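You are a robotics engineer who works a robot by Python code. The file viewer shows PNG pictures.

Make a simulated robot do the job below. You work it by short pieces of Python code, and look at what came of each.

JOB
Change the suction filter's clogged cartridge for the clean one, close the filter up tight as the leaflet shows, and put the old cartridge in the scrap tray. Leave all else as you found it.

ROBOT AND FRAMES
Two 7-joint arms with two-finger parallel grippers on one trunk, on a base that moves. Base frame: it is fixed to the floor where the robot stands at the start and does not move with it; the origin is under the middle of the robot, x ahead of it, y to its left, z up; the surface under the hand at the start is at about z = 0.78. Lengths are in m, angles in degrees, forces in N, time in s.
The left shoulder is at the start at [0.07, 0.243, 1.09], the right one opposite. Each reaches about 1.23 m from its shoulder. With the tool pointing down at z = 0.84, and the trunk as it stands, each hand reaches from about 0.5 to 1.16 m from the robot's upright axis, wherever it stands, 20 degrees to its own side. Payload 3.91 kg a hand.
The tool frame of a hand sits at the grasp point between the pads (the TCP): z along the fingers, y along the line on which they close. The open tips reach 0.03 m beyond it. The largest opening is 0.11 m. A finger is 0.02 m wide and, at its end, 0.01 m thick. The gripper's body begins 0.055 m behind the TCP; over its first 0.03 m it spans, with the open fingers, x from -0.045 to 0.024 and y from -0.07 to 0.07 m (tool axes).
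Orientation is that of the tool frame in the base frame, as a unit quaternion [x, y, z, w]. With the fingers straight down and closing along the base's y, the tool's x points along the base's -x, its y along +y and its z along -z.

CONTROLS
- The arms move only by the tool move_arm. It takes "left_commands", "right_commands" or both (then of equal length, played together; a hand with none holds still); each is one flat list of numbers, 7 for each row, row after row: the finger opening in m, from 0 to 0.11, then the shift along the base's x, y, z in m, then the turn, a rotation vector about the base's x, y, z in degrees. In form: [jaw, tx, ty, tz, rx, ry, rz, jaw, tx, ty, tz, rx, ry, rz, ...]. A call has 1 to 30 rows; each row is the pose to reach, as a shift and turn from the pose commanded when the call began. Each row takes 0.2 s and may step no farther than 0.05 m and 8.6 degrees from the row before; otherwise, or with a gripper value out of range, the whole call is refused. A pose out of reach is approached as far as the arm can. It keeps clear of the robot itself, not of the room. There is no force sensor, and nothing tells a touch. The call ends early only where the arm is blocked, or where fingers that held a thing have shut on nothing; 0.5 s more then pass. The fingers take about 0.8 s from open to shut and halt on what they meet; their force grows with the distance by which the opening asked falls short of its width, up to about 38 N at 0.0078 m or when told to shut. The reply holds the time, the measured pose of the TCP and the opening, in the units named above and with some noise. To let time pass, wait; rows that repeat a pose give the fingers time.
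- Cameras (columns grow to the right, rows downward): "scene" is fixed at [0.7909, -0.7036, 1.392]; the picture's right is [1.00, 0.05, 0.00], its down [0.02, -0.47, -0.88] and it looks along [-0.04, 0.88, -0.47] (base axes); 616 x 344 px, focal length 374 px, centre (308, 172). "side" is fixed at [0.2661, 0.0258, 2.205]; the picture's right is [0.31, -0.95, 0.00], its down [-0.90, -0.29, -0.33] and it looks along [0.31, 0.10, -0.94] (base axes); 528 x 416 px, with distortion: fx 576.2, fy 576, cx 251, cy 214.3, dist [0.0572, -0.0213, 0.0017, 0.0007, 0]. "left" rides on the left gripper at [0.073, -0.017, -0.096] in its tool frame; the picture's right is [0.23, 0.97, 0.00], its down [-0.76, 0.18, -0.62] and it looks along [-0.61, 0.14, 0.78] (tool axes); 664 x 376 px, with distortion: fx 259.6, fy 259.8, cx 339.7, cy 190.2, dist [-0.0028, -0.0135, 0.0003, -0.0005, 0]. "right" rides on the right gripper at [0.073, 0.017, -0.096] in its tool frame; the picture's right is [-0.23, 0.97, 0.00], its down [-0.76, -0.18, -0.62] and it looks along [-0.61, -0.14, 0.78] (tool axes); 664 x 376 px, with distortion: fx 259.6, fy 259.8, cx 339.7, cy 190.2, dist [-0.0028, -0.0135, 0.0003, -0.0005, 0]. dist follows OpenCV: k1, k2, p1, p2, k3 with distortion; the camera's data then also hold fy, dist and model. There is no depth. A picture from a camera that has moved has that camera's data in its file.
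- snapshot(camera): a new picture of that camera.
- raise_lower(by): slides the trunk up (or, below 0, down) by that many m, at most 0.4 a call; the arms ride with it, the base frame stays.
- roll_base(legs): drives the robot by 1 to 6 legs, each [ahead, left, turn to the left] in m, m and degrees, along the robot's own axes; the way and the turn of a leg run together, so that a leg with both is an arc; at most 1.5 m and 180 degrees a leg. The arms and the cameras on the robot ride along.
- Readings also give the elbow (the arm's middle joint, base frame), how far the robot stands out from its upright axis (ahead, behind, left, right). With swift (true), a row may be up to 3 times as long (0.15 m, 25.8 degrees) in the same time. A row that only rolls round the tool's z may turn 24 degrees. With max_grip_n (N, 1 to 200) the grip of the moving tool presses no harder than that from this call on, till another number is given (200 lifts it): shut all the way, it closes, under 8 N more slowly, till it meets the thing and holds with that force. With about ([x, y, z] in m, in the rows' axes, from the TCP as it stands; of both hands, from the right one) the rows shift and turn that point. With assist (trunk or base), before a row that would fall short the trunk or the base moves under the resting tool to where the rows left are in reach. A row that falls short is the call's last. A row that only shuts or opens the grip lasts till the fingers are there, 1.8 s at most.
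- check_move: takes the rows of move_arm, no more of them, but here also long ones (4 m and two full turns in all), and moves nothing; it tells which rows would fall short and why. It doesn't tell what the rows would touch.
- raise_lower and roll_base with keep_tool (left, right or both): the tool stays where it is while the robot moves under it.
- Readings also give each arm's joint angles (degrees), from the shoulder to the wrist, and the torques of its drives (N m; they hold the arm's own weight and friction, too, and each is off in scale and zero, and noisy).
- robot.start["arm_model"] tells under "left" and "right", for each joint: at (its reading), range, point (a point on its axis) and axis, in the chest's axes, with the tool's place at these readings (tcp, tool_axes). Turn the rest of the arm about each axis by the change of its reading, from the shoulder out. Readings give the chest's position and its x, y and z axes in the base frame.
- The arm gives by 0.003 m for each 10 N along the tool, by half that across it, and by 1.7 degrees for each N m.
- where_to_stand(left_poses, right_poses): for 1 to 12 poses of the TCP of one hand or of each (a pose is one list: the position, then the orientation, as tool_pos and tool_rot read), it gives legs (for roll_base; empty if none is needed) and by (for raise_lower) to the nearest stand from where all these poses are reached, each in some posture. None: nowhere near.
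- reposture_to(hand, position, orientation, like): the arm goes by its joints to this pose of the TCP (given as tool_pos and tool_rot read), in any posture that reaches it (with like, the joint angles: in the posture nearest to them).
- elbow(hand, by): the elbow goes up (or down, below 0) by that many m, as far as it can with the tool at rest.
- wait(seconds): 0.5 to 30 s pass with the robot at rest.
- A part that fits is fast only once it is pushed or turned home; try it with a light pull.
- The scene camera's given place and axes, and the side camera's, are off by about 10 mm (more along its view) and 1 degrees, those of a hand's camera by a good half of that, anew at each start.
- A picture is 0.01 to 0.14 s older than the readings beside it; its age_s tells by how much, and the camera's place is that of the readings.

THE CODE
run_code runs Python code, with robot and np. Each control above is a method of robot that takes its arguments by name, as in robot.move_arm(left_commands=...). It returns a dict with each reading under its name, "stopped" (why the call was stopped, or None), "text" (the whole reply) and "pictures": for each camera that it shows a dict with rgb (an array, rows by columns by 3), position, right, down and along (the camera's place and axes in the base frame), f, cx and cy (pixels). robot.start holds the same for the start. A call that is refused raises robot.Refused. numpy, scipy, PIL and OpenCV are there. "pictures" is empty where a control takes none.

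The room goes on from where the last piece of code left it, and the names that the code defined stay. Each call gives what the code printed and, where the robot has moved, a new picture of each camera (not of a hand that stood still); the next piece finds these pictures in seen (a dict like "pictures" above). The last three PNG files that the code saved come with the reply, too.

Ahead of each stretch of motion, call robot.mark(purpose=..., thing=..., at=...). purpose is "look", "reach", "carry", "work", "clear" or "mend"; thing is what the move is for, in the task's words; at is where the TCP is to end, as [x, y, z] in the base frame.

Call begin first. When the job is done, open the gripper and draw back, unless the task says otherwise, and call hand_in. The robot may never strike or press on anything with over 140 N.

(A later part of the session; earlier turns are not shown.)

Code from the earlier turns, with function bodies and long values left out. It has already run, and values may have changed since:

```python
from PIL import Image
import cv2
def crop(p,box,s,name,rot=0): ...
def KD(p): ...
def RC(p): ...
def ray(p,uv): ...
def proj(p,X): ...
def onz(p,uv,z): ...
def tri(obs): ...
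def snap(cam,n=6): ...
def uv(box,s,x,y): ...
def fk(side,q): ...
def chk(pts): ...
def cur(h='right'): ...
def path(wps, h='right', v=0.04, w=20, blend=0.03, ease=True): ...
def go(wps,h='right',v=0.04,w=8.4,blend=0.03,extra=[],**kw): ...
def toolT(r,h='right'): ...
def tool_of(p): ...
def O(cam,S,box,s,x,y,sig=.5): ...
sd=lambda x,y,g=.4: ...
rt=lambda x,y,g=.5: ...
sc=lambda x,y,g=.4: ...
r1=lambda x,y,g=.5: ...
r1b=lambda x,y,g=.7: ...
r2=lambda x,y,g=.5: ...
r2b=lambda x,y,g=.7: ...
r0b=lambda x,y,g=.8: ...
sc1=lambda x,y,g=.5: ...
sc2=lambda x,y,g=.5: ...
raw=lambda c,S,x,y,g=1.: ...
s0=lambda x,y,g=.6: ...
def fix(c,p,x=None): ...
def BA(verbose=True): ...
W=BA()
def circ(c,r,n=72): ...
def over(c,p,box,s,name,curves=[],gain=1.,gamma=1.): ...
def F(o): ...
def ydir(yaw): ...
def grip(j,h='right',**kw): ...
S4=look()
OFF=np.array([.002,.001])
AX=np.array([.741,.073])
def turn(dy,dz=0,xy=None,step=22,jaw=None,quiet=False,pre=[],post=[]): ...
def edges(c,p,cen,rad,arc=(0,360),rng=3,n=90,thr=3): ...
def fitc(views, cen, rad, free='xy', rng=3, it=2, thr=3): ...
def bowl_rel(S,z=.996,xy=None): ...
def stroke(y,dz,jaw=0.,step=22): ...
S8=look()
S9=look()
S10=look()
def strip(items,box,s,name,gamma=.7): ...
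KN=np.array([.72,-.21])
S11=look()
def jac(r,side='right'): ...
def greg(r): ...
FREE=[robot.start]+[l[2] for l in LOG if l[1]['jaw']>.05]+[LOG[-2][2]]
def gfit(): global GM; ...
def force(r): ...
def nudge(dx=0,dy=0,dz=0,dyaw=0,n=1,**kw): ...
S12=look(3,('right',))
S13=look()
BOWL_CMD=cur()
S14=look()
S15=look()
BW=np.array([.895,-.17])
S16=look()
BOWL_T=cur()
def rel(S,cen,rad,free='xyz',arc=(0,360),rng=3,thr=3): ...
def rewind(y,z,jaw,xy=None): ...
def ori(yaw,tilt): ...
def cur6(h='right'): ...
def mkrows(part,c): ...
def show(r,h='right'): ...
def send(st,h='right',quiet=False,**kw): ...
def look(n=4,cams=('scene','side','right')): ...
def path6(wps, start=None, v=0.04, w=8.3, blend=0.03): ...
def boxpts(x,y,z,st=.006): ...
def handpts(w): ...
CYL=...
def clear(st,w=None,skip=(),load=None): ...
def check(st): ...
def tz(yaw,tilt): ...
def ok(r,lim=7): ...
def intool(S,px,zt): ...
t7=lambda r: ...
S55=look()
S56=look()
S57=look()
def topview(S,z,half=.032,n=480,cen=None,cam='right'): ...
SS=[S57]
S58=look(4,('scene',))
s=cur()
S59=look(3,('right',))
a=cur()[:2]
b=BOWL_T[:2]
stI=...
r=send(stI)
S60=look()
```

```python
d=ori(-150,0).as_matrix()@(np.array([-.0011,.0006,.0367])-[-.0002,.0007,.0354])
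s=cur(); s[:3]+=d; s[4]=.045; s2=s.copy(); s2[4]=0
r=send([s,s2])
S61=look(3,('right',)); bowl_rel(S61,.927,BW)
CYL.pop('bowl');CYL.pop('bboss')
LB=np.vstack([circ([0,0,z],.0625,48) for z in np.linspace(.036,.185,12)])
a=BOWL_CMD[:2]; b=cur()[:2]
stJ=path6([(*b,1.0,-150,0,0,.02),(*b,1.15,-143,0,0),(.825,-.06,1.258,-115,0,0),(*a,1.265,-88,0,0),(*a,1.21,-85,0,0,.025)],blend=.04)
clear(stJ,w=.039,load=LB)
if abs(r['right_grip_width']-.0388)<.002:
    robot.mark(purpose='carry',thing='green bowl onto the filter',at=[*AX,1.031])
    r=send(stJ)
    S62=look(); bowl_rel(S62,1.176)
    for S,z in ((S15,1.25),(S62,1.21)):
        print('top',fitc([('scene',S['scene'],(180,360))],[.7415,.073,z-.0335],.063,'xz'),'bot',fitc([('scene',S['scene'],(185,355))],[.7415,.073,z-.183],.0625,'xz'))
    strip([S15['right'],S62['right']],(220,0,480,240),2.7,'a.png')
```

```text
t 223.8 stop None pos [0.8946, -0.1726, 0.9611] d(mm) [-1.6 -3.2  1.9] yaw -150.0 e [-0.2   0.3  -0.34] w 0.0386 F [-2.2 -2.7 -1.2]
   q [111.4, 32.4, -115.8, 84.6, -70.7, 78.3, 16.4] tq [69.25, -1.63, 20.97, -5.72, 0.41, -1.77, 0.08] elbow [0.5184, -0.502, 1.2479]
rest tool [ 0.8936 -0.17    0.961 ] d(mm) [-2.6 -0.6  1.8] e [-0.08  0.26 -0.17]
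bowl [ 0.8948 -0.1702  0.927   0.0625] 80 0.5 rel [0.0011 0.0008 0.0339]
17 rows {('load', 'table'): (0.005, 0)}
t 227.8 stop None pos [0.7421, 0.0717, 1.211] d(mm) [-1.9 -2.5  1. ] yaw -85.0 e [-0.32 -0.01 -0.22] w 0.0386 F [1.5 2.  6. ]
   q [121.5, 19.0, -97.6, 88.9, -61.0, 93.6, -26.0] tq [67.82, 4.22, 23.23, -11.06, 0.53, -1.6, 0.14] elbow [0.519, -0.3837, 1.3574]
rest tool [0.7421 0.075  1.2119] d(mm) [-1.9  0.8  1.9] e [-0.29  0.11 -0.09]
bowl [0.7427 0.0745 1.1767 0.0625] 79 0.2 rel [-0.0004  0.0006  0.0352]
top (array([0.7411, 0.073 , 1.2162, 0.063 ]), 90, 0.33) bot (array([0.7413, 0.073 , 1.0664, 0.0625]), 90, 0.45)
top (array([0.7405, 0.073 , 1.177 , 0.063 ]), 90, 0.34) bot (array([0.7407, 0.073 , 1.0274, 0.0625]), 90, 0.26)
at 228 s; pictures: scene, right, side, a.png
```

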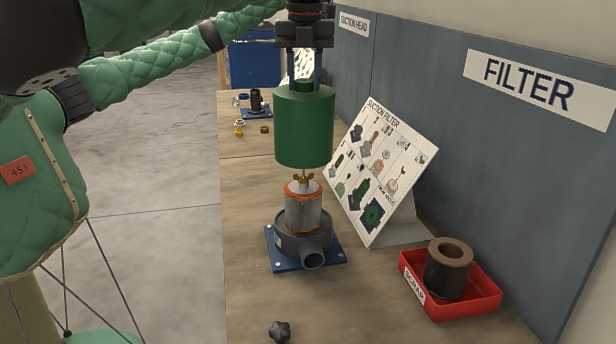

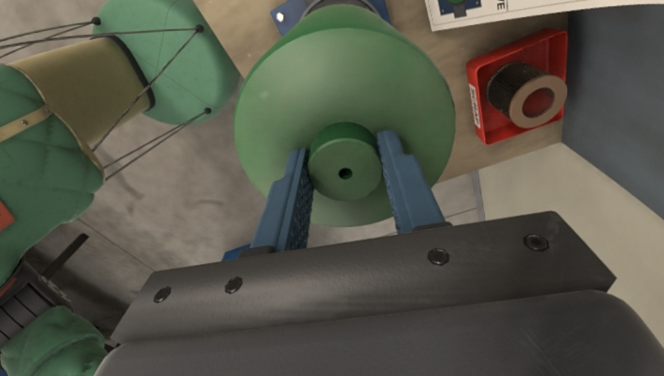

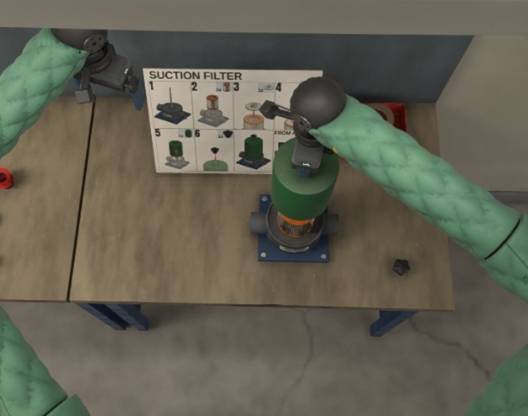

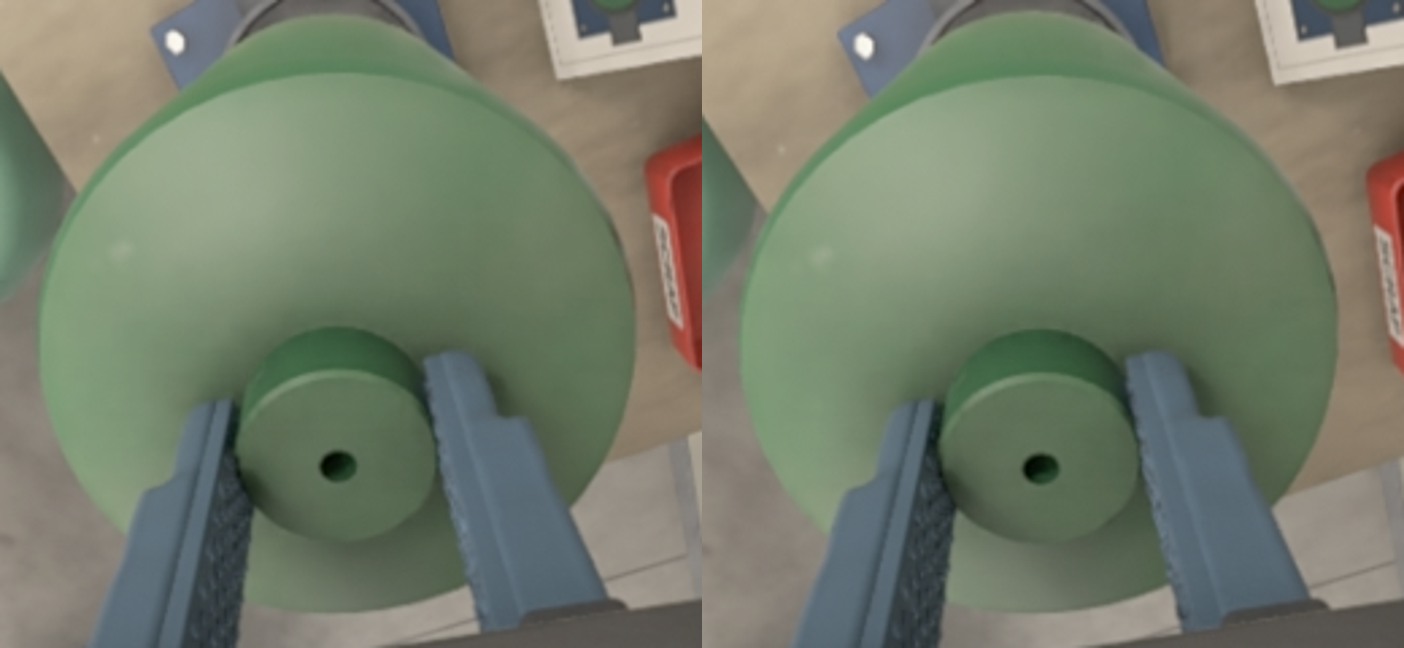

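```python
a=BOWL_CMD[:2]+[0,.0003]
r=go([(*a,1.078,-85,0,.025)]); Fb=force(r)
S63=look(6); bowl_rel(S63,1.044)
for S,z in ((S13,1.03),(S14,1.03),(S63,1.078)):
    print('top',fitc([('scene',S['scene'],(180,360))],[.7415,.073,z-.0335],.063,'xz'),'side',fitc([('side',S['side'],(80,280))],[.7415,.073,z-.0335],.063,'xy',rng=2))
def blob(p,u,rad=6):
    x0,y0=int(round(u[0])),int(round(u[1])); a=p['rgb'][y0-rad:y0+rad+1,x0-rad:x0+rad+1,0].astype(float)
    w=np.clip(a-(a.max()*.6+np.median(a)*.4),0,None); yy,xx=np.mgrid[-rad:rad+1,-rad:rad+1]; return np.array([x0+(w*xx).sum()/w.sum(),y0+(w*yy).sum()/w.sum()])
for S in (S14,S15,S62,S63):
    u=proj(fix('right',S['right']),W['boltNL'])[0]; u=blob(S['right'],blob(S['right'],u,9),9); print(u,intool(S,u,S['cmd'][2]+.0015-.793))
strip([S14['scene'],S63['scene']],(265,125,345,255),7,'b.png')
```

```text
t 229.7 stop None pos [0.7432, 0.0715, 1.0789] d(mm) [-0.8 -3.   0.9] yaw -85.0 e [-0.32 -0.01 -0.22] w 0.0386 F [-2.   0.2  7. ]
   q [115.3, 20.2, -102.1, 95.8, -67.2, 85.1, -22.7] tq [71.18, 3.44, 25.0, -7.75, 0.54, -1.69, 0.23] elbow [0.5435, -0.392, 1.3065]
rest tool [0.7413 0.0737 1.0788] d(mm) [-2.7 -0.8  0.8] e [-0.28  0.16 -0.19]
bowl [0.7419 0.0732 1.0435 0.0625] 79 0.24 rel [-0.0004  0.0007  0.0353]
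top (array([0.7408, 0.073 , 0.9952, 0.063 ]), 90, 0.21) side (array([0.7413, 0.073 , 0.9965, 0.063 ]), 90, 0.1)
top (array([0.7408, 0.073 , 0.9951, 0.063 ]), 90, 0.18) side (array([0.7414, 0.0729, 0.9965, 0.063 ]), 90, 0.1)
top (array([0.7418, 0.073 , 1.042 , 0.063 ]), 90, 0.26) side (array([0.7427, 0.0716, 1.0445, 0.063 ]), 90, 0.1)
[251.9355  31.9962] [ 0.0595 -0.0884  0.2385]
[284.4573  14.9714] [ 0.0614 -0.0881  0.4585]
[279.6966  16.4992] [ 0.0621 -0.0891  0.4185]
[259.9388  26.1091] [ 0.0612 -0.0906  0.2865]
at 230 s; pictures: scene, right, side, b.png
```

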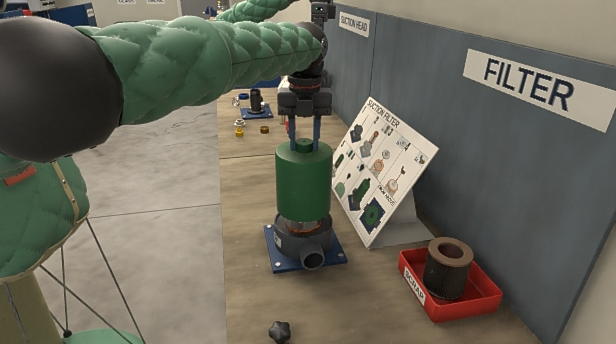

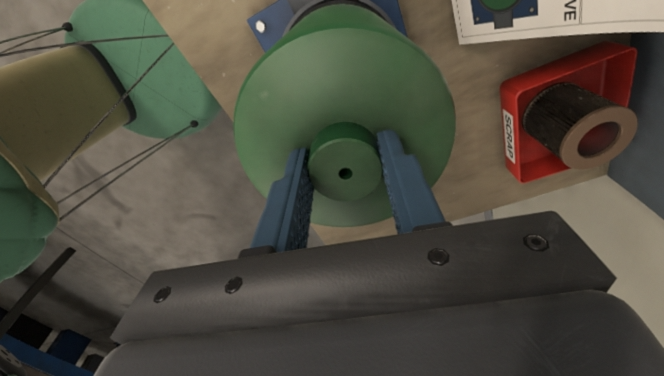

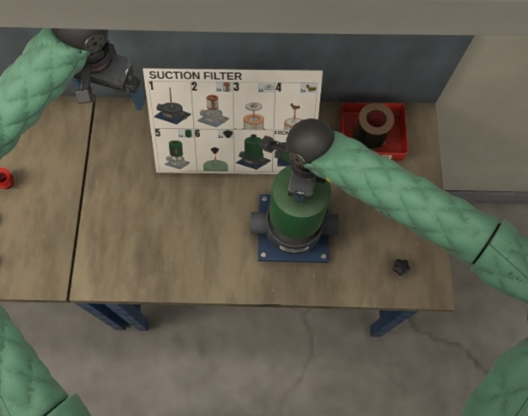

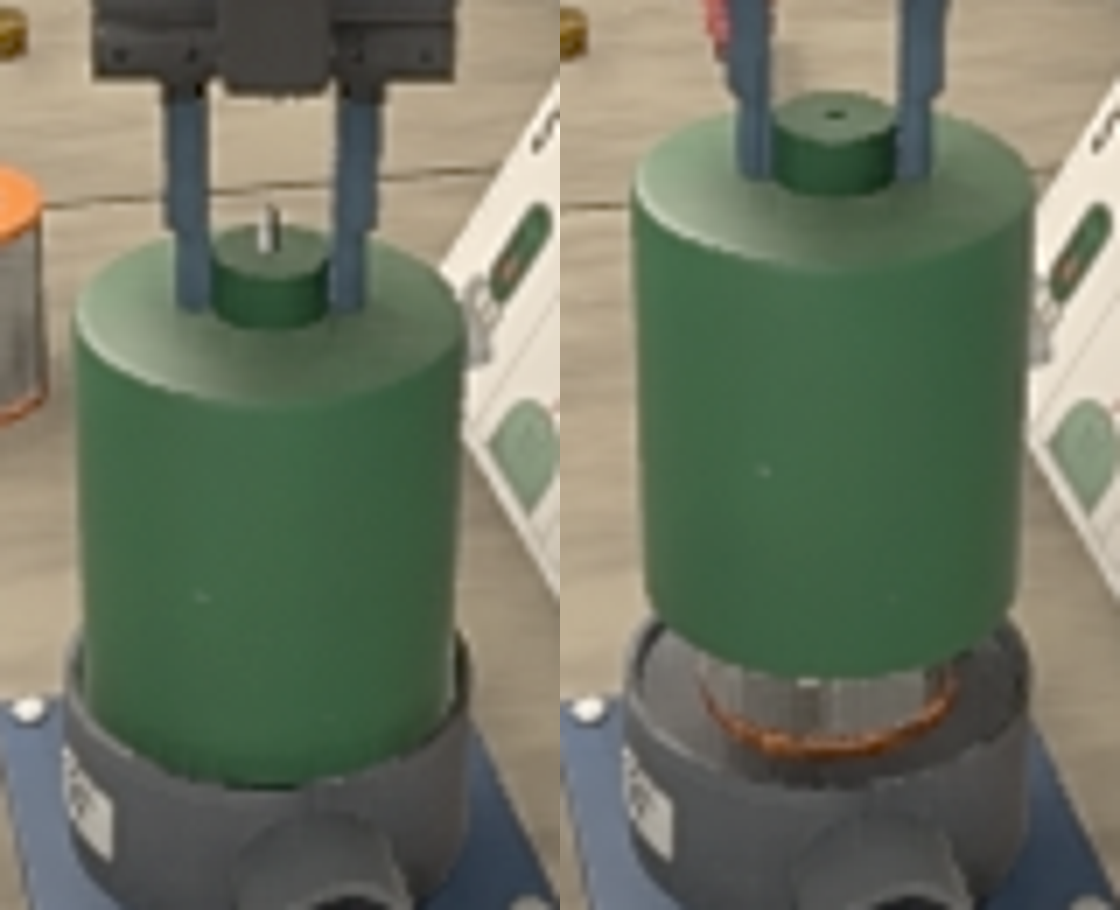

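```python
a=cur()[:2]+[-.0011,.0013]
r=send([(*a,1.075,-85,0),(*a,1.071,-85,0),(*a,1.067,-85,0),(*a,1.063,-85,0),(*a,1.060,-85,0)])
if force(r)[2]>-3 and not r['stopped']:
    r=go([(*a,1.028,-85,0,.007)])
S64=look(6); bowl_rel(S64,cur()[2]-.032)
for S,z in ((S14,1.03),(S64,cur()[2]+.002)):
    print('top',fitc([('scene',S['scene'],(180,360))],[.7415,.073,z-.0335],.063,'xz'),'side',fitc([('side',S['side'],(80,280))],[.7415,.073,z-.0335],.063,'xy',rng=2))
strip([S14['scene'],S64['scene']],(265,125,345,255),7,'b.png')
strip([S14['right'],S64['right']],(220,0,480,240),2.7,'a.png')
```

```text
t 231.0 stop None pos [0.7406, 0.074, 1.0616] d(mm) [-2.3 -1.8  1.6] yaw -85.0 e [-0.32 -0.01 -0.22] w 0.0386 F [0.9 1.3 5.9]
   q [114.4, 20.1, -102.5, 96.4, -68.2, 84.1, -22.1] tq [70.37, 3.69, 24.97, -8.46, 0.59, -1.62, 0.21] elbow [0.5501, -0.3958, 1.2982]
t 232.7 stop None pos [0.7399, 0.072, 1.0313] d(mm) [-3.  -3.8  3.3] yaw -85.0 e [-0.32 -0.01 -0.22] w 0.0385 F [1.  0.  2.8]
   q [112.9, 20.2, -103.7, 97.5, -69.9, 82.2, -21.4] tq [68.46, 4.07, 23.6, -7.4, 0.73, -1.33, 0.13] elbow [0.5506, -0.3962, 1.2843]
rest tool [0.7399 0.0741 1.0314] d(mm) [-3.  -1.7  3.4] e [-0.32  0.09 -0.14]
bowl [0.7405 0.0736 0.9963 0.0625] 80 0.19 rel [-0.0004  0.0007  0.0351]
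top (array([0.7408, 0.073 , 0.9951, 0.063 ]), 90, 0.18) side (array([0.7414, 0.0729, 0.9965, 0.063 ]), 90, 0.1)
top (array([0.74  , 0.073 , 0.9952, 0.063 ]), 90, 0.35) side (array([0.7406, 0.0729, 0.9965, 0.063 ]), 90, 0.11)
at 233 s; pictures: scene, right, side, b.png, a.png
```

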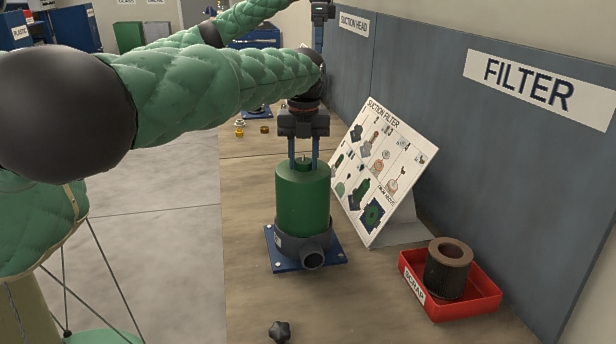

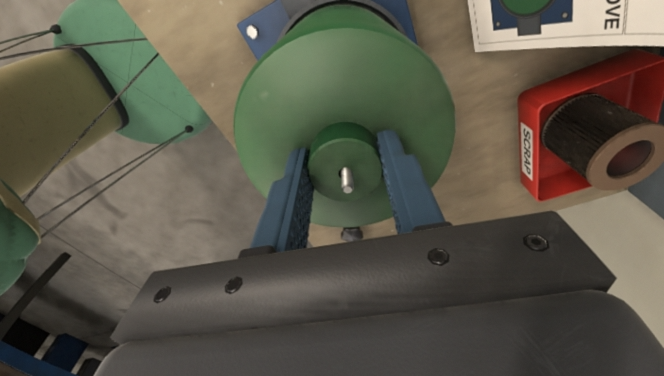

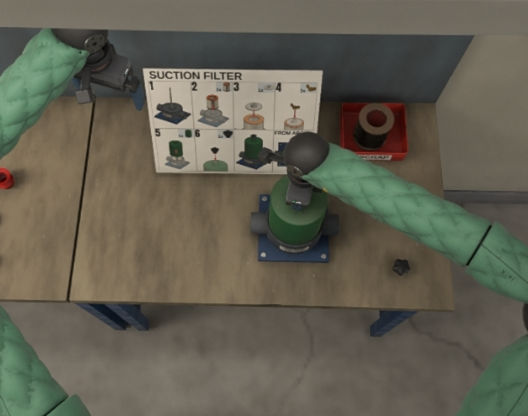

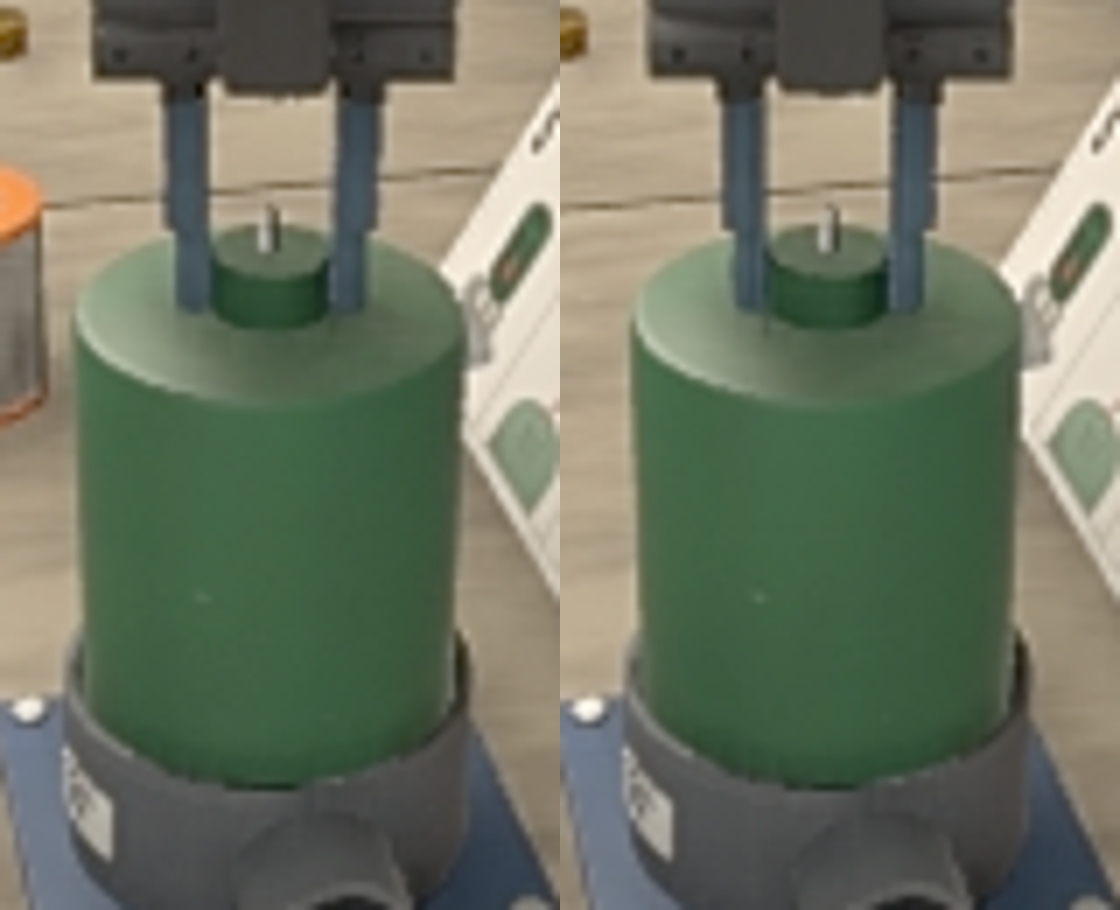

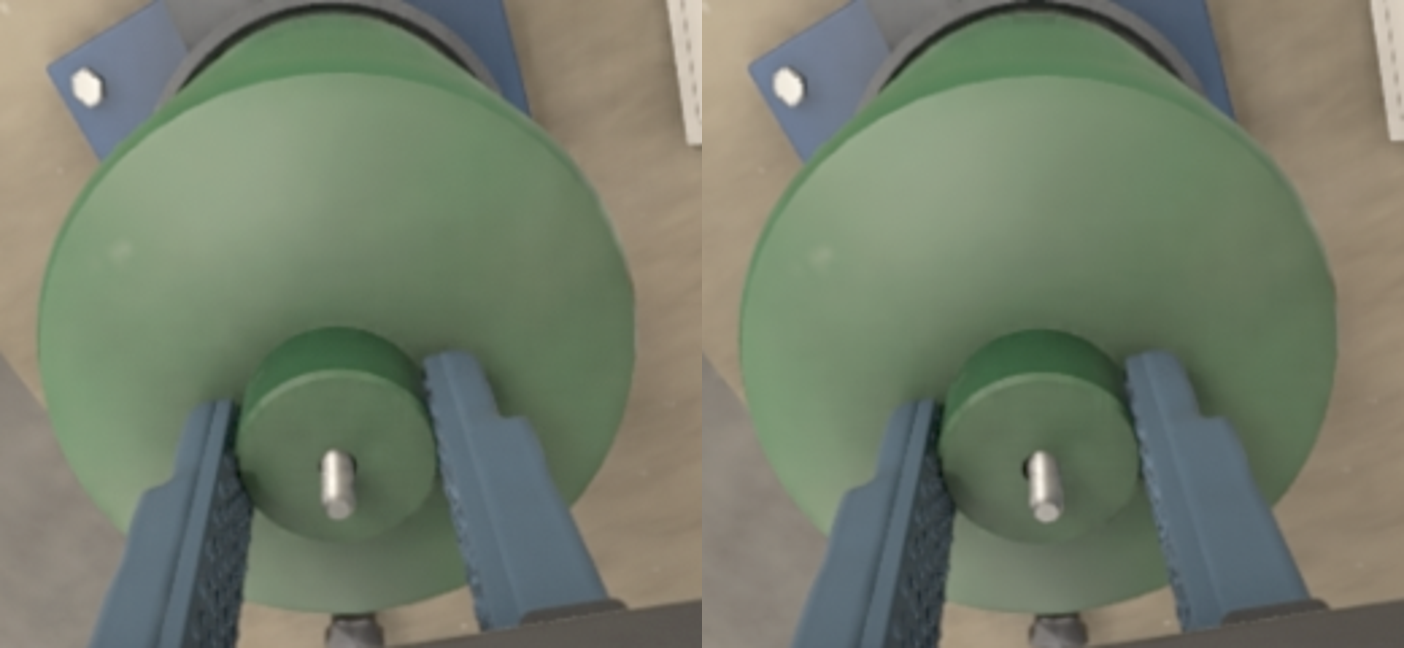

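```python
robot.mark(purpose='clear',thing='green bowl',at=[*AX,1.09])
s=cur(); s[0]+=.0009; s[2]=1.0298; s2=s.copy(); s2[4]=.06; s2[2]+=.0005
r=send([s,s2])
CYL['bowl']=(*AX,.063,.8,.998);CYL['bboss']=(*AX,.02,.8,1.017)
a=cur()[:2]; b=KN+OFF
robot.mark(purpose='reach',thing='black knob',at=[*KN,.816])
stK=path6([(*a,1.095,-80,.06,0,.025),(.728,-.12,1.085,-40,.06,0),(*b,.90,0,.06,0),(*b,.84,0,.06,0,.03),(*b,.8152,0,.06,0,.012)],blend=.04)
clear(stK)
r=send(stK); FREE.append(r); gfit()
S65=look()
S=S65;print('top',fitc([('scene',S['scene'],(0,180))],[.7415,.073,.996],.063,'xz'),fitc([('scene',S11['scene'],(0,180))],[.7415,.073,.996],.063,'xz'),'side',fitc([('side',S['side'],(80,280))],[.7415,.073,.9965],.063,'xy',rng=2))
strip([S10['right'],S12['right'],S65['right']],(285,110,405,230),4.2,'a.png')
```

```text
t 233.4 stop None pos [0.7426, 0.0715, 1.0309] d(mm) [-1.2 -4.3  0.6] yaw -85.0 e [ 0.15  0.17 -0.22] w 0.0598 F [-0.8 -0.9 -1. ]
   q [112.7, 20.3, -103.6, 97.4, -69.8, 82.0, -21.6] tq [65.47, 3.84, 22.27, -5.83, 0.51, -1.77, 0.23] elbow [0.5527, -0.3935, 1.2811]
18 rows {('fing', 'rod'): (0.023, 1), ('fing', 'bowl'): (0.013, 0), ('fing', 'bboss'): (0.007, 0), ('fing', 'knob'): (0.008, 15), ('fing', 'table'): (0.005, 17)}
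t 237.5 stop None pos [0.7204, -0.2118, 0.8172] d(mm) [-1.6 -2.8  2. ] yaw 0.0 e [ 0.    0.   -0.23] w 0.0598 F [-5.3 -2.1 -0. ]
   q [96.1, 48.9, -106.4, 111.7, -91.1, 77.3, -117.4] tq [56.51, 0.74, 21.86, 3.26, 0.53, -1.68, 0.11] elbow [0.4504, -0.6279, 1.1228]
rest tool [ 0.7197 -0.211   0.8176] d(mm) [-2.3 -2.   2.4] e [-0.07  0.03 -0.1 ]
top (array([0.7405, 0.073 , 0.9957, 0.063 ]), 88, 0.21) (array([0.7406, 0.073 , 0.9957, 0.063 ]), 88, 0.18) side (array([0.7411, 0.073 , 0.9965, 0.063 ]), 90, 0.1)
at 237 s; pictures: scene, right, side, a.png
```

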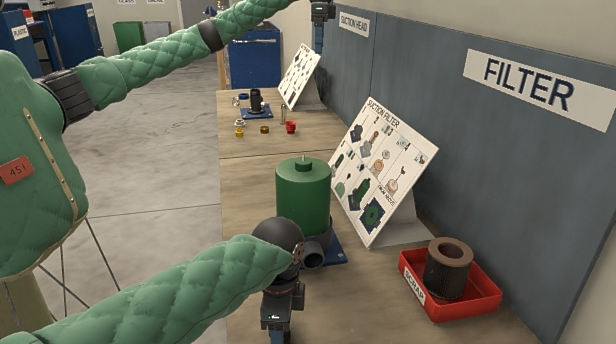

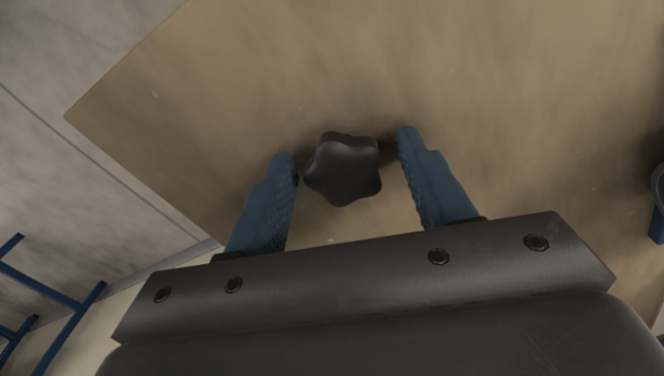

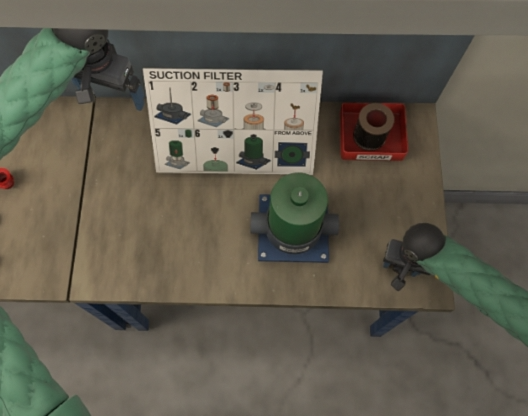

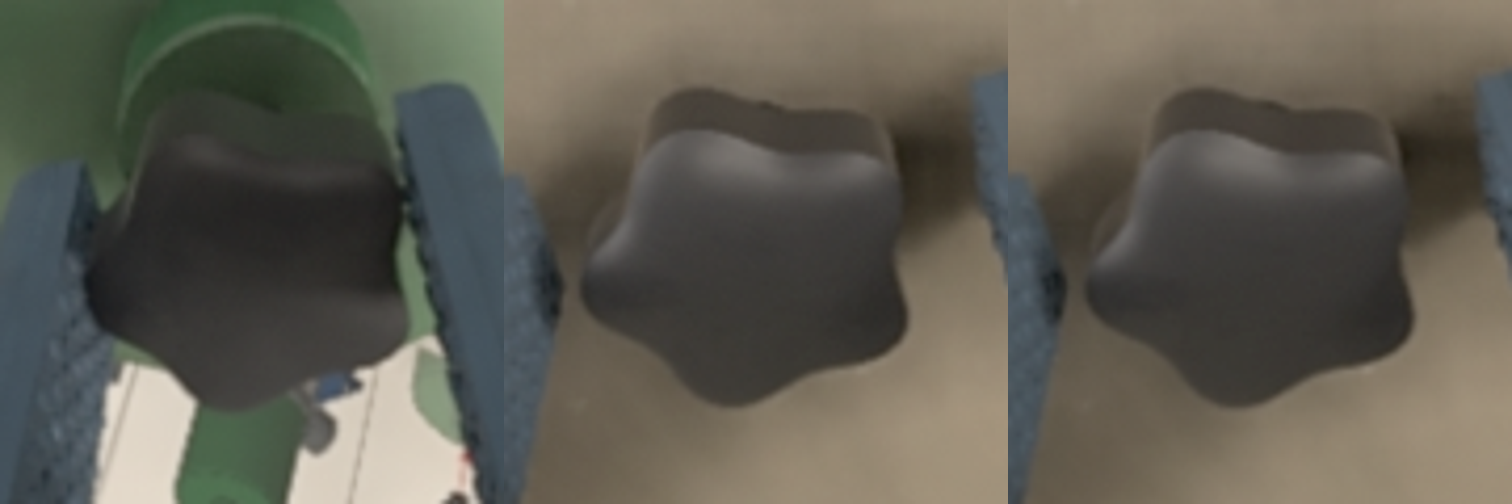

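```python
s=cur(); s[1]-=.0007; s[4]=.046; s2=s.copy(); s2[4]=0
r=send([s,s2])
S66=look(3,('right',))
a=AX+[.002,.001]; b=cur()[:2]; CYL.pop('knob')
stL=path6([(*b,.90,2,0,0,.03),(.73,-.08,1.08,30,0,0),(*a,1.112,54,0,0),(*a,1.078,58,0,0,.015)],blend=.04)
clear(stL,w=.041,load=circ([0,0,.039],.01,12))
if abs(r['right_grip_width']-.041)<.002:
    robot.mark(purpose='carry',thing='black knob onto the rod',at=[*AX,1.059])
    r=send(stL); FREE.append(r); gfit()
    S67=look(6); bowl_rel(S67); bowl_rel(S10)
    strip([S10['right'],S66['right'],S67['right']],(285,90,405,230),4.2,'a.png')
    strip([S10['scene'],S67['scene']],(280,120,330,185),12,'b.png')
```

```text
t 238.7 stop None pos [0.719, -0.2127, 0.8172] d(mm) [-3. -3.  2.] yaw 0.0 e [-0.23  0.23 -0.11] w 0.0404 F [-4.2 -2.5  0.7]
   q [96.1, 48.9, -106.4, 111.6, -91.0, 77.5, -117.6] tq [57.22, 1.02, 22.26, 2.71, 0.56, -1.63, 0.2] elbow [0.4504, -0.6279, 1.1228]
rest tool [ 0.7195 -0.2117  0.8179] d(mm) [-2.5 -2.   2.7] e [-0.36  0.13 -0.15]
15 rows {('fing', 'table'): (0.02, 0), ('load', 'table'): (0.012, 0), ('load', 'rod'): (0.007, 14), ('fing', 'rod'): (0.021, 14), ('fing', 'bboss'): (0.03, 14), ('load', 'bboss'): (0.022, 14)}
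t 242.2 stop None pos [0.7415, 0.0709, 1.079] d(mm) [-1.5 -3.1  1. ] yaw 58.0 e [-0.21  0.14 -0.1 ] w 0.0404 F [-0.7 -0.4 -0.3]
   q [107.3, 21.2, -91.7, 95.9, -74.0, 92.7, -162.9] tq [67.61, 3.0, 22.61, -4.28, 0.52, -1.58, 0.07] elbow [0.566, -0.4055, 1.2446]
rest tool [0.7404 0.0742 1.0793] d(mm) [-2.6  0.2  1.3] e [-0.21 -0.1  -0.12]
bowl [0.7403 0.0753 0.9965 0.0625] 72 0.2 rel [-0.001   0.001   0.0828]
bowl [0.7413 0.074  0.9969 0.0625] 75 0.21 rel [-0.0007  0.0007  0.0667]
at 242 s; pictures: scene, right, side, a.png, b.png
```

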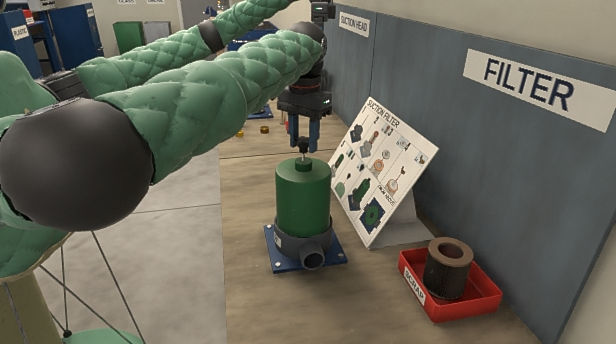

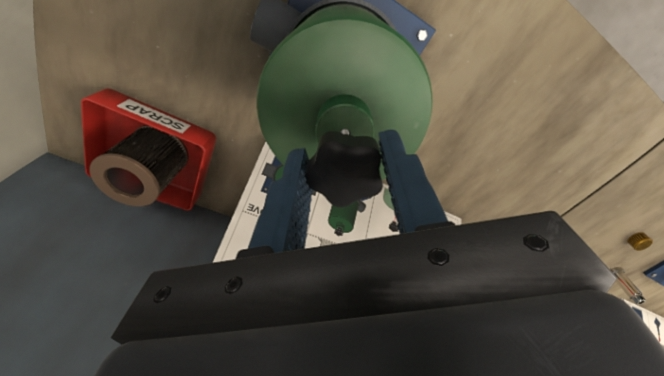

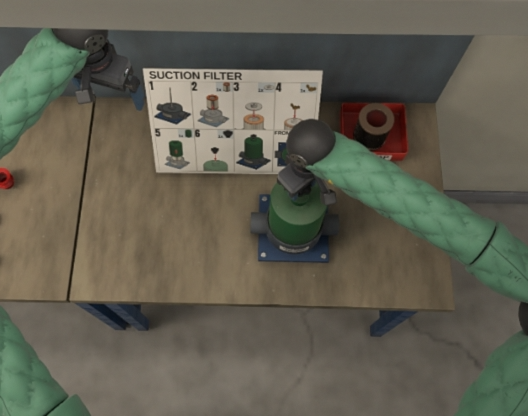

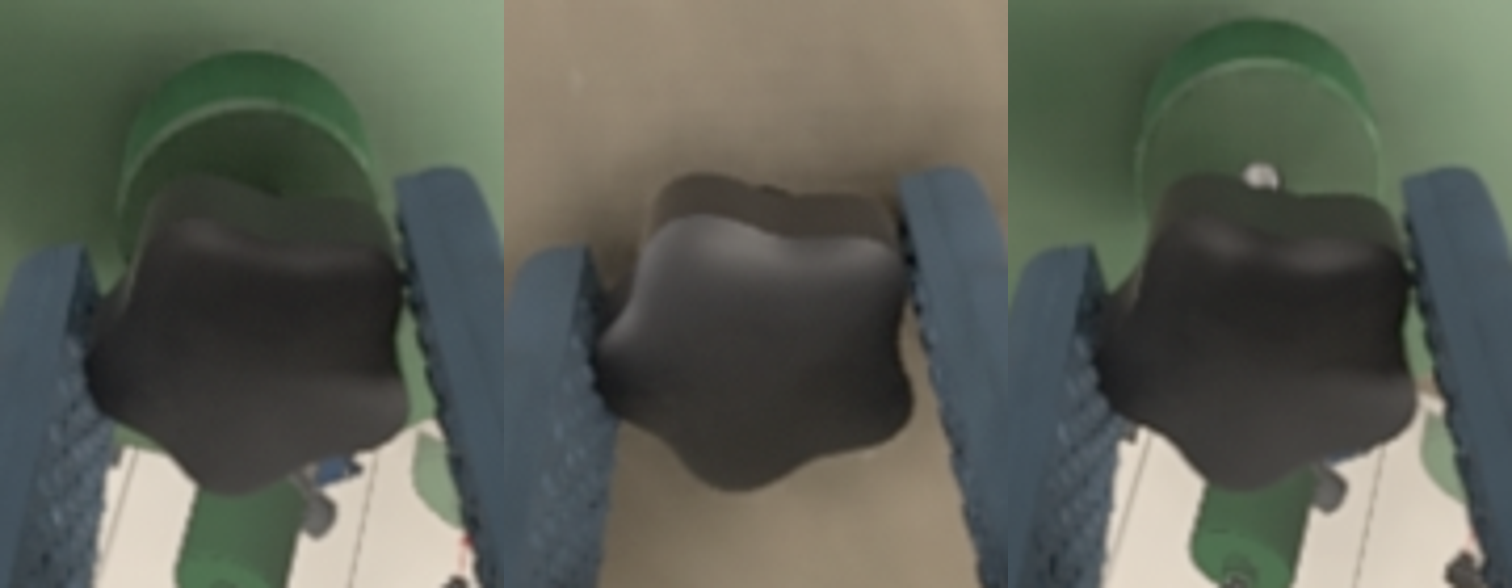

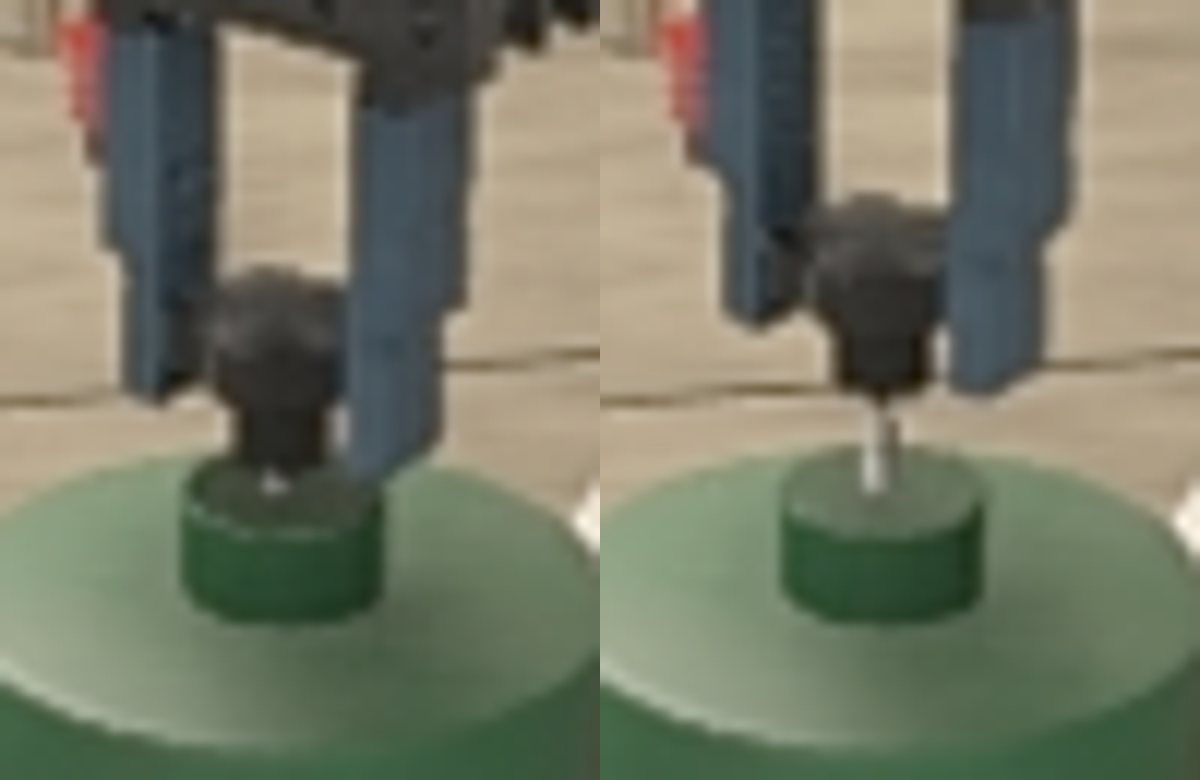

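```python
a=cur()[:2]+(ori(58,0).as_matrix()@[-.0006,.0002,0])[:2]
r=go([(*a,1.064,58,0,.005)])
if ok(r): r=go([(*a,1.0562,58,0,.004)])
S68=look(); bowl_rel(S68)
strip([S9['scene'],S10['scene'],S68['scene']],(285,130,322,180),12,'b.png')
strip([S67['right'],S68['right']],(285,90,405,230),4.2,'a.png')
```

```text
t 243.3 stop None pos [0.7414, 0.073, 1.0658] d(mm) [-1.7 -1.6  1.8] yaw 58.0 e [-0.21  0.14 -0.26] w 0.0404 F [-0.6  0.2 -0.1]
   q [106.5, 21.3, -92.1, 96.4, -74.8, 92.0, -162.6] tq [67.13, 2.91, 23.71, -3.97, 0.49, -1.59, 0.23] elbow [0.5695, -0.4047, 1.234]
t 244.0 stop None pos [0.7411, 0.072, 1.0614] d(mm) [-2.  -2.6  5.2] yaw 58.0 e [-0.16  0.04 -0.26] w 0.0402 F [ -1.9   1.  -12.2]
   q [106.1, 21.3, -92.2, 96.4, -75.2, 91.8, -162.6] tq [59.26, 0.96, 17.81, -1.51, 0.51, -1.79, 0.2] elbow [0.5684, -0.4016, 1.2306]
rest tool [0.7404 0.0745 1.0612] d(mm) [-2.7 -0.1  5. ] e [-0.28 -0.04 -0.21]
bowl [0.7397 0.0748 0.9961 0.0625] 77 0.18 rel [-0.     0.001  0.065]
at 244 s; pictures: scene, right, side, b.png, a.png
```

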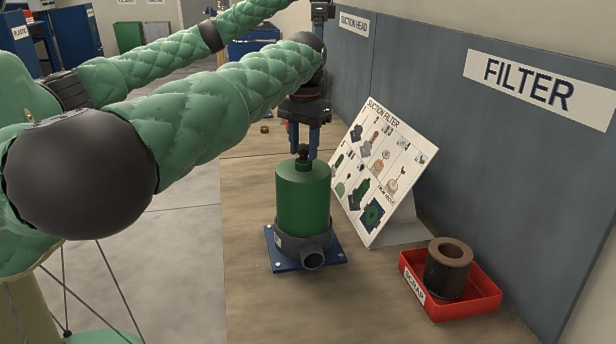

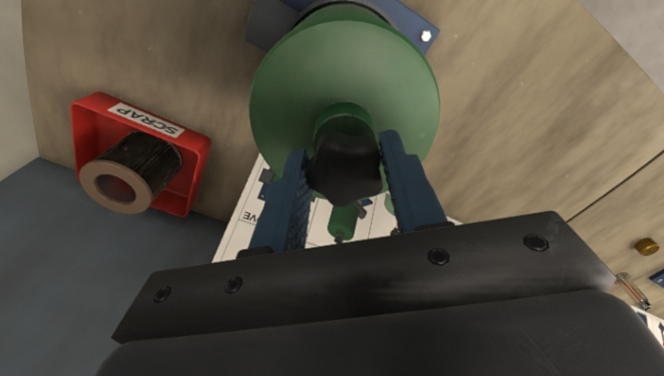

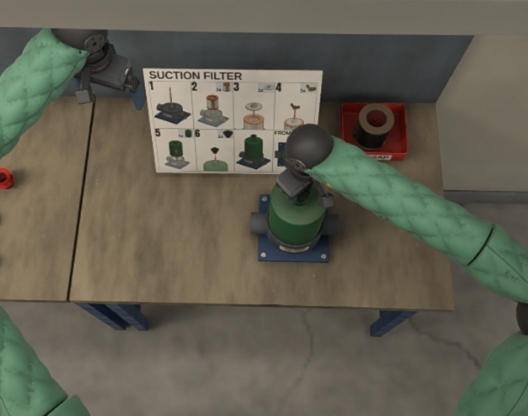

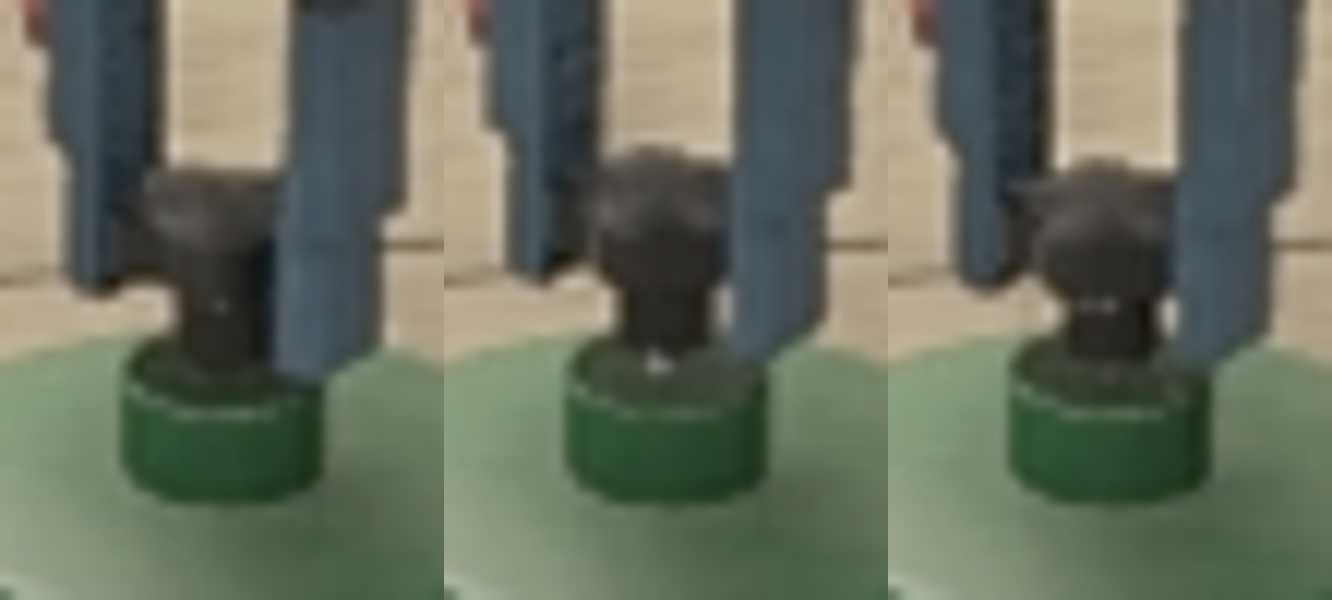

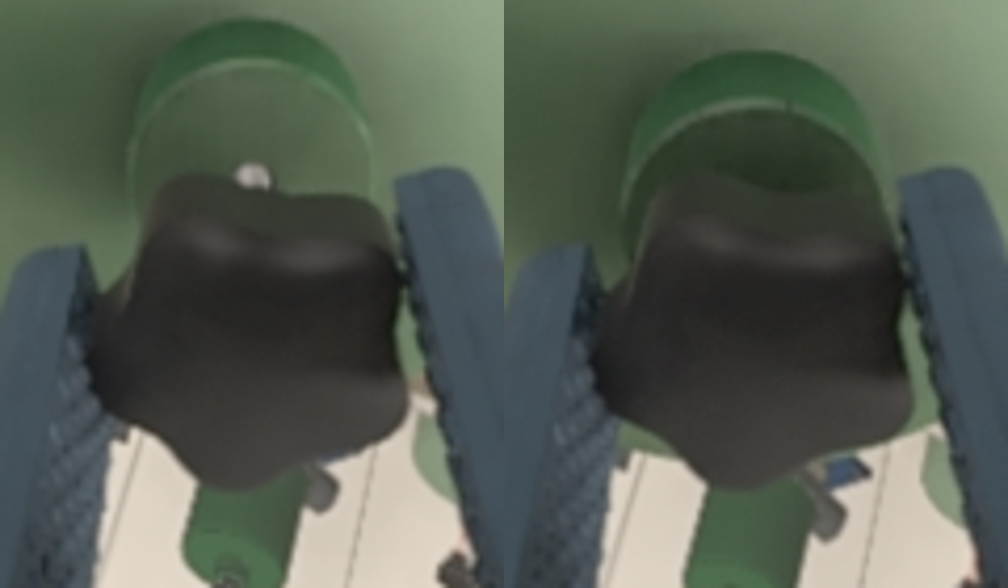

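```python
robot.mark(purpose='work',thing='screw the black knob tight',at=[*AX,1.055])
s=cur(); s[3]-=6; s[:2]=AX+[.0023,.0013]; s[2]+=.001
r=turn(-288-s[3],-.0008,pre=[s],step=20)
S69=look(); bowl_rel(S69)
strip([S4['scene'],S8['scene'],S68['scene'],S69['scene']],(285,130,322,180),10,'b.png')
strip([S68['right'],S69['right']],(285,90,405,230),4.2,'a.png')
```

```text
t 248.2 stop None pos [0.7424, 0.0721, 1.0601] d(mm) [-0.9 -2.2  3.7] yaw -288.0 e [ 0.09  0.07 -0.14] w 0.0401 F [  5.1   0.1 -10.5]
   q [138.8, 6.7, -136.1, 96.5, -37.0, 59.7, 161.6] tq [51.3, 9.55, 7.65, -12.98, 0.25, -1.54, 0.06] elbow [0.4473, -0.2794, 1.4808]
rest tool [0.741  0.0744 1.0591] d(mm) [-2.3  0.1  2.7] e [ 0.12 -0.1  -0.09]
bowl [0.7401 0.0747 0.9955 0.0625] 78 0.26 rel [0.0002 0.001  0.0636]
at 248 s; pictures: scene, right, side, b.png, a.png
```

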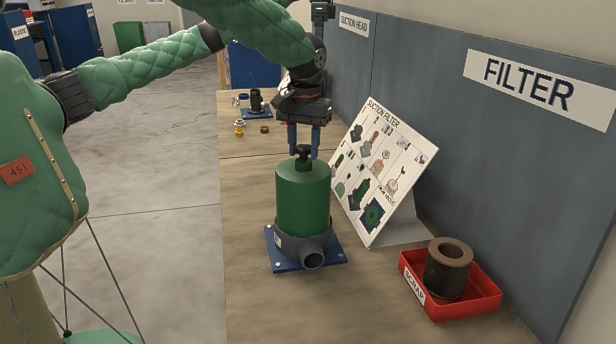

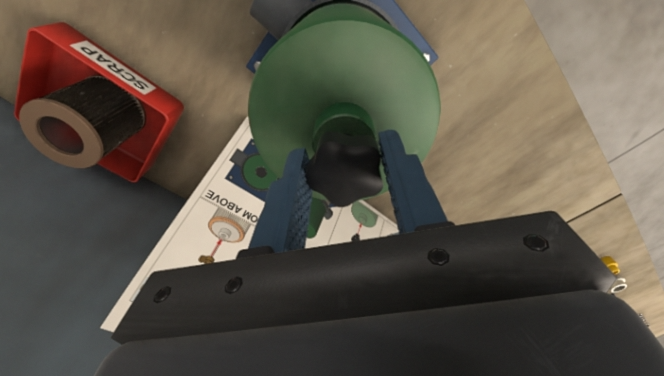

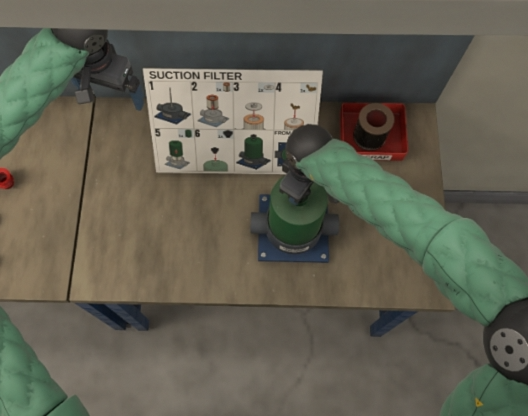

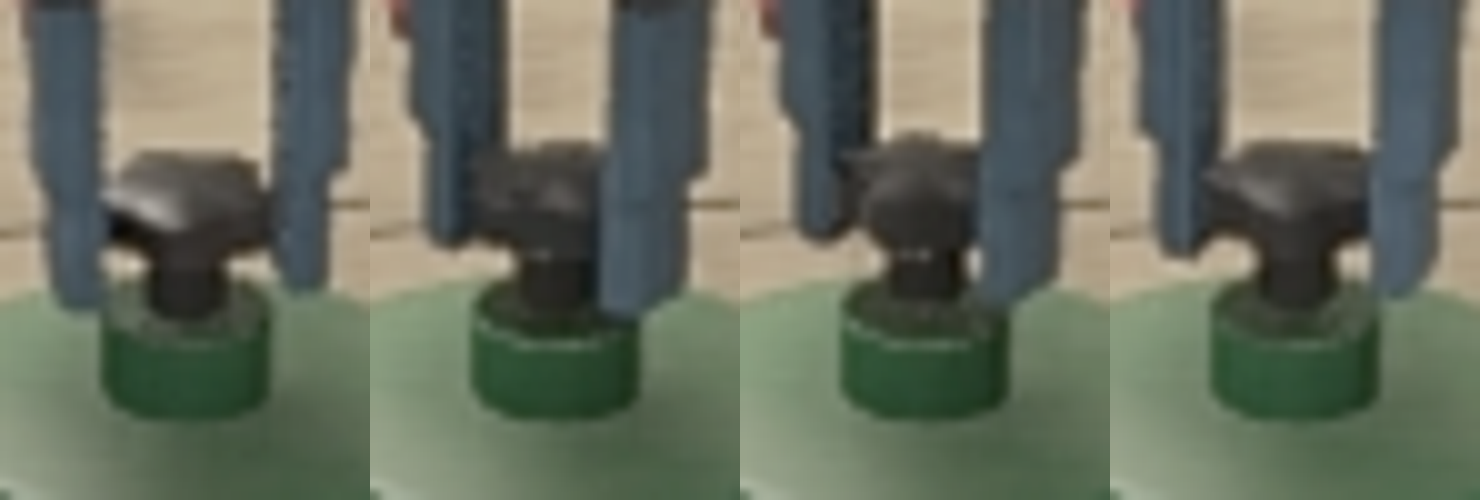

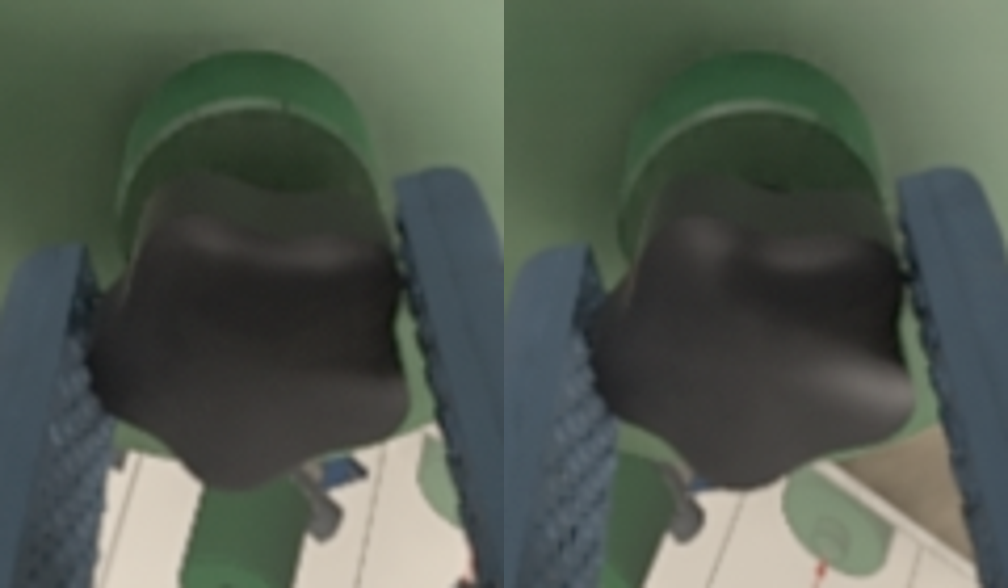

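```python
SK=[]
for z in (1.0575,1.0565):
    r=rewind(58,z,.054); FREE.append(r)
    Sx=look(2,('right',)); bowl_rel(Sx)
    if r['stopped']: break
    r=stroke(-288,-.002,step=21)
    Sx=look(3); bowl_rel(Sx); SK.append(Sx)
    if r['stopped'] or t7(r)>.35: break
gfit()
strip([S4['scene'],S69['scene']]+[S['scene'] for S in SK],(285,130,322,180),10,'b.png')
```

```text
t 252.3 stop None pos [0.7422, 0.0721, 1.0596] d(mm) [-1.1 -2.2  2.1] yaw 58.0 e [0.04 0.16 0.41] w 0.0543 F [-1.8 -1.6 -0. ]
   q [104.8, 21.4, -90.7, 96.7, -76.2, 92.8, -162.8] tq [67.91, 3.48, 23.12, -3.09, 0.5, -1.61, 0.29] elbow [0.5719, -0.4061, 1.221]
rest tool [0.7411 0.0723 1.0585] d(mm) [-2.2 -2.   1. ] e [-0.05  0.07  0.38]
bowl [0.7403 0.0732 0.995  0.0625] 81 0.24 rel [-0.0004  0.001   0.0635]
t 256.8 stop None pos [0.7423, 0.0713, 1.0578] d(mm) [-1.  -3.   2.3] yaw -288.0 e [-0.16  0.03 -0.14] w 0.0412 F [ 3.6  2.  -3.9]
   q [138.0, 7.3, -135.1, 96.6, -38.5, 60.4, 162.9] tq [55.91, 9.85, 11.46, -14.63, 0.54, -2.07, 0.26] elbow [0.4473, -0.2865, 1.4751]
rest tool [0.7401 0.0723 1.0573] d(mm) [-3.2 -2.   1.8] e [-0.18 -0.07 -0.11]
bowl [0.7395 0.0729 0.9958 0.0625] 76 0.24 rel [-0.0005  0.0009  0.0615]
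t 260.8 stop None pos [0.7427, 0.0711, 1.0585] d(mm) [-0.6 -3.2  2. ] yaw 58.0 e [-0.21  0.14  0.41] w 0.0544 F [-0.8 -0.3 -0.6]
   q [104.4, 21.3, -90.3, 96.5, -76.4, 93.3, -162.8] tq [68.25, 2.75, 22.39, -3.21, 0.6, -1.55, 0.22] elbow [0.5699, -0.4055, 1.2161]
rest tool [0.742  0.0747 1.0585] d(mm) [-1.3  0.4  2. ] e [-0.18  0.09  0.36]
bowl [0.7406 0.0757 0.9966 0.0625] 79 0.13 rel [-0.0003  0.0017  0.0618]
t 265.5 stop None pos [0.7411, 0.0715, 1.0564] d(mm) [-2.2 -2.8  1.9] yaw -288.0 e [ 0.16 -0.03 -0.23] w 0.0412 F [ 3.9  4.  -4.1]
   q [137.5, 7.9, -134.3, 96.7, -39.6, 60.7, 163.6] tq [56.69, 7.61, 11.83, -14.63, 0.48, -1.85, 0.21] elbow [0.4537, -0.2919, 1.4695]
rest tool [0.7404 0.0717 1.0554] d(mm) [-2.9 -2.6  0.9] e [-0.06 -0.08 -0.13]
bowl [0.7398 0.0725 0.9953 0.0625] 79 0.32 rel [-0.0006  0.0009  0.0601]
at 266 s; pictures: scene, right, side, b.png
```

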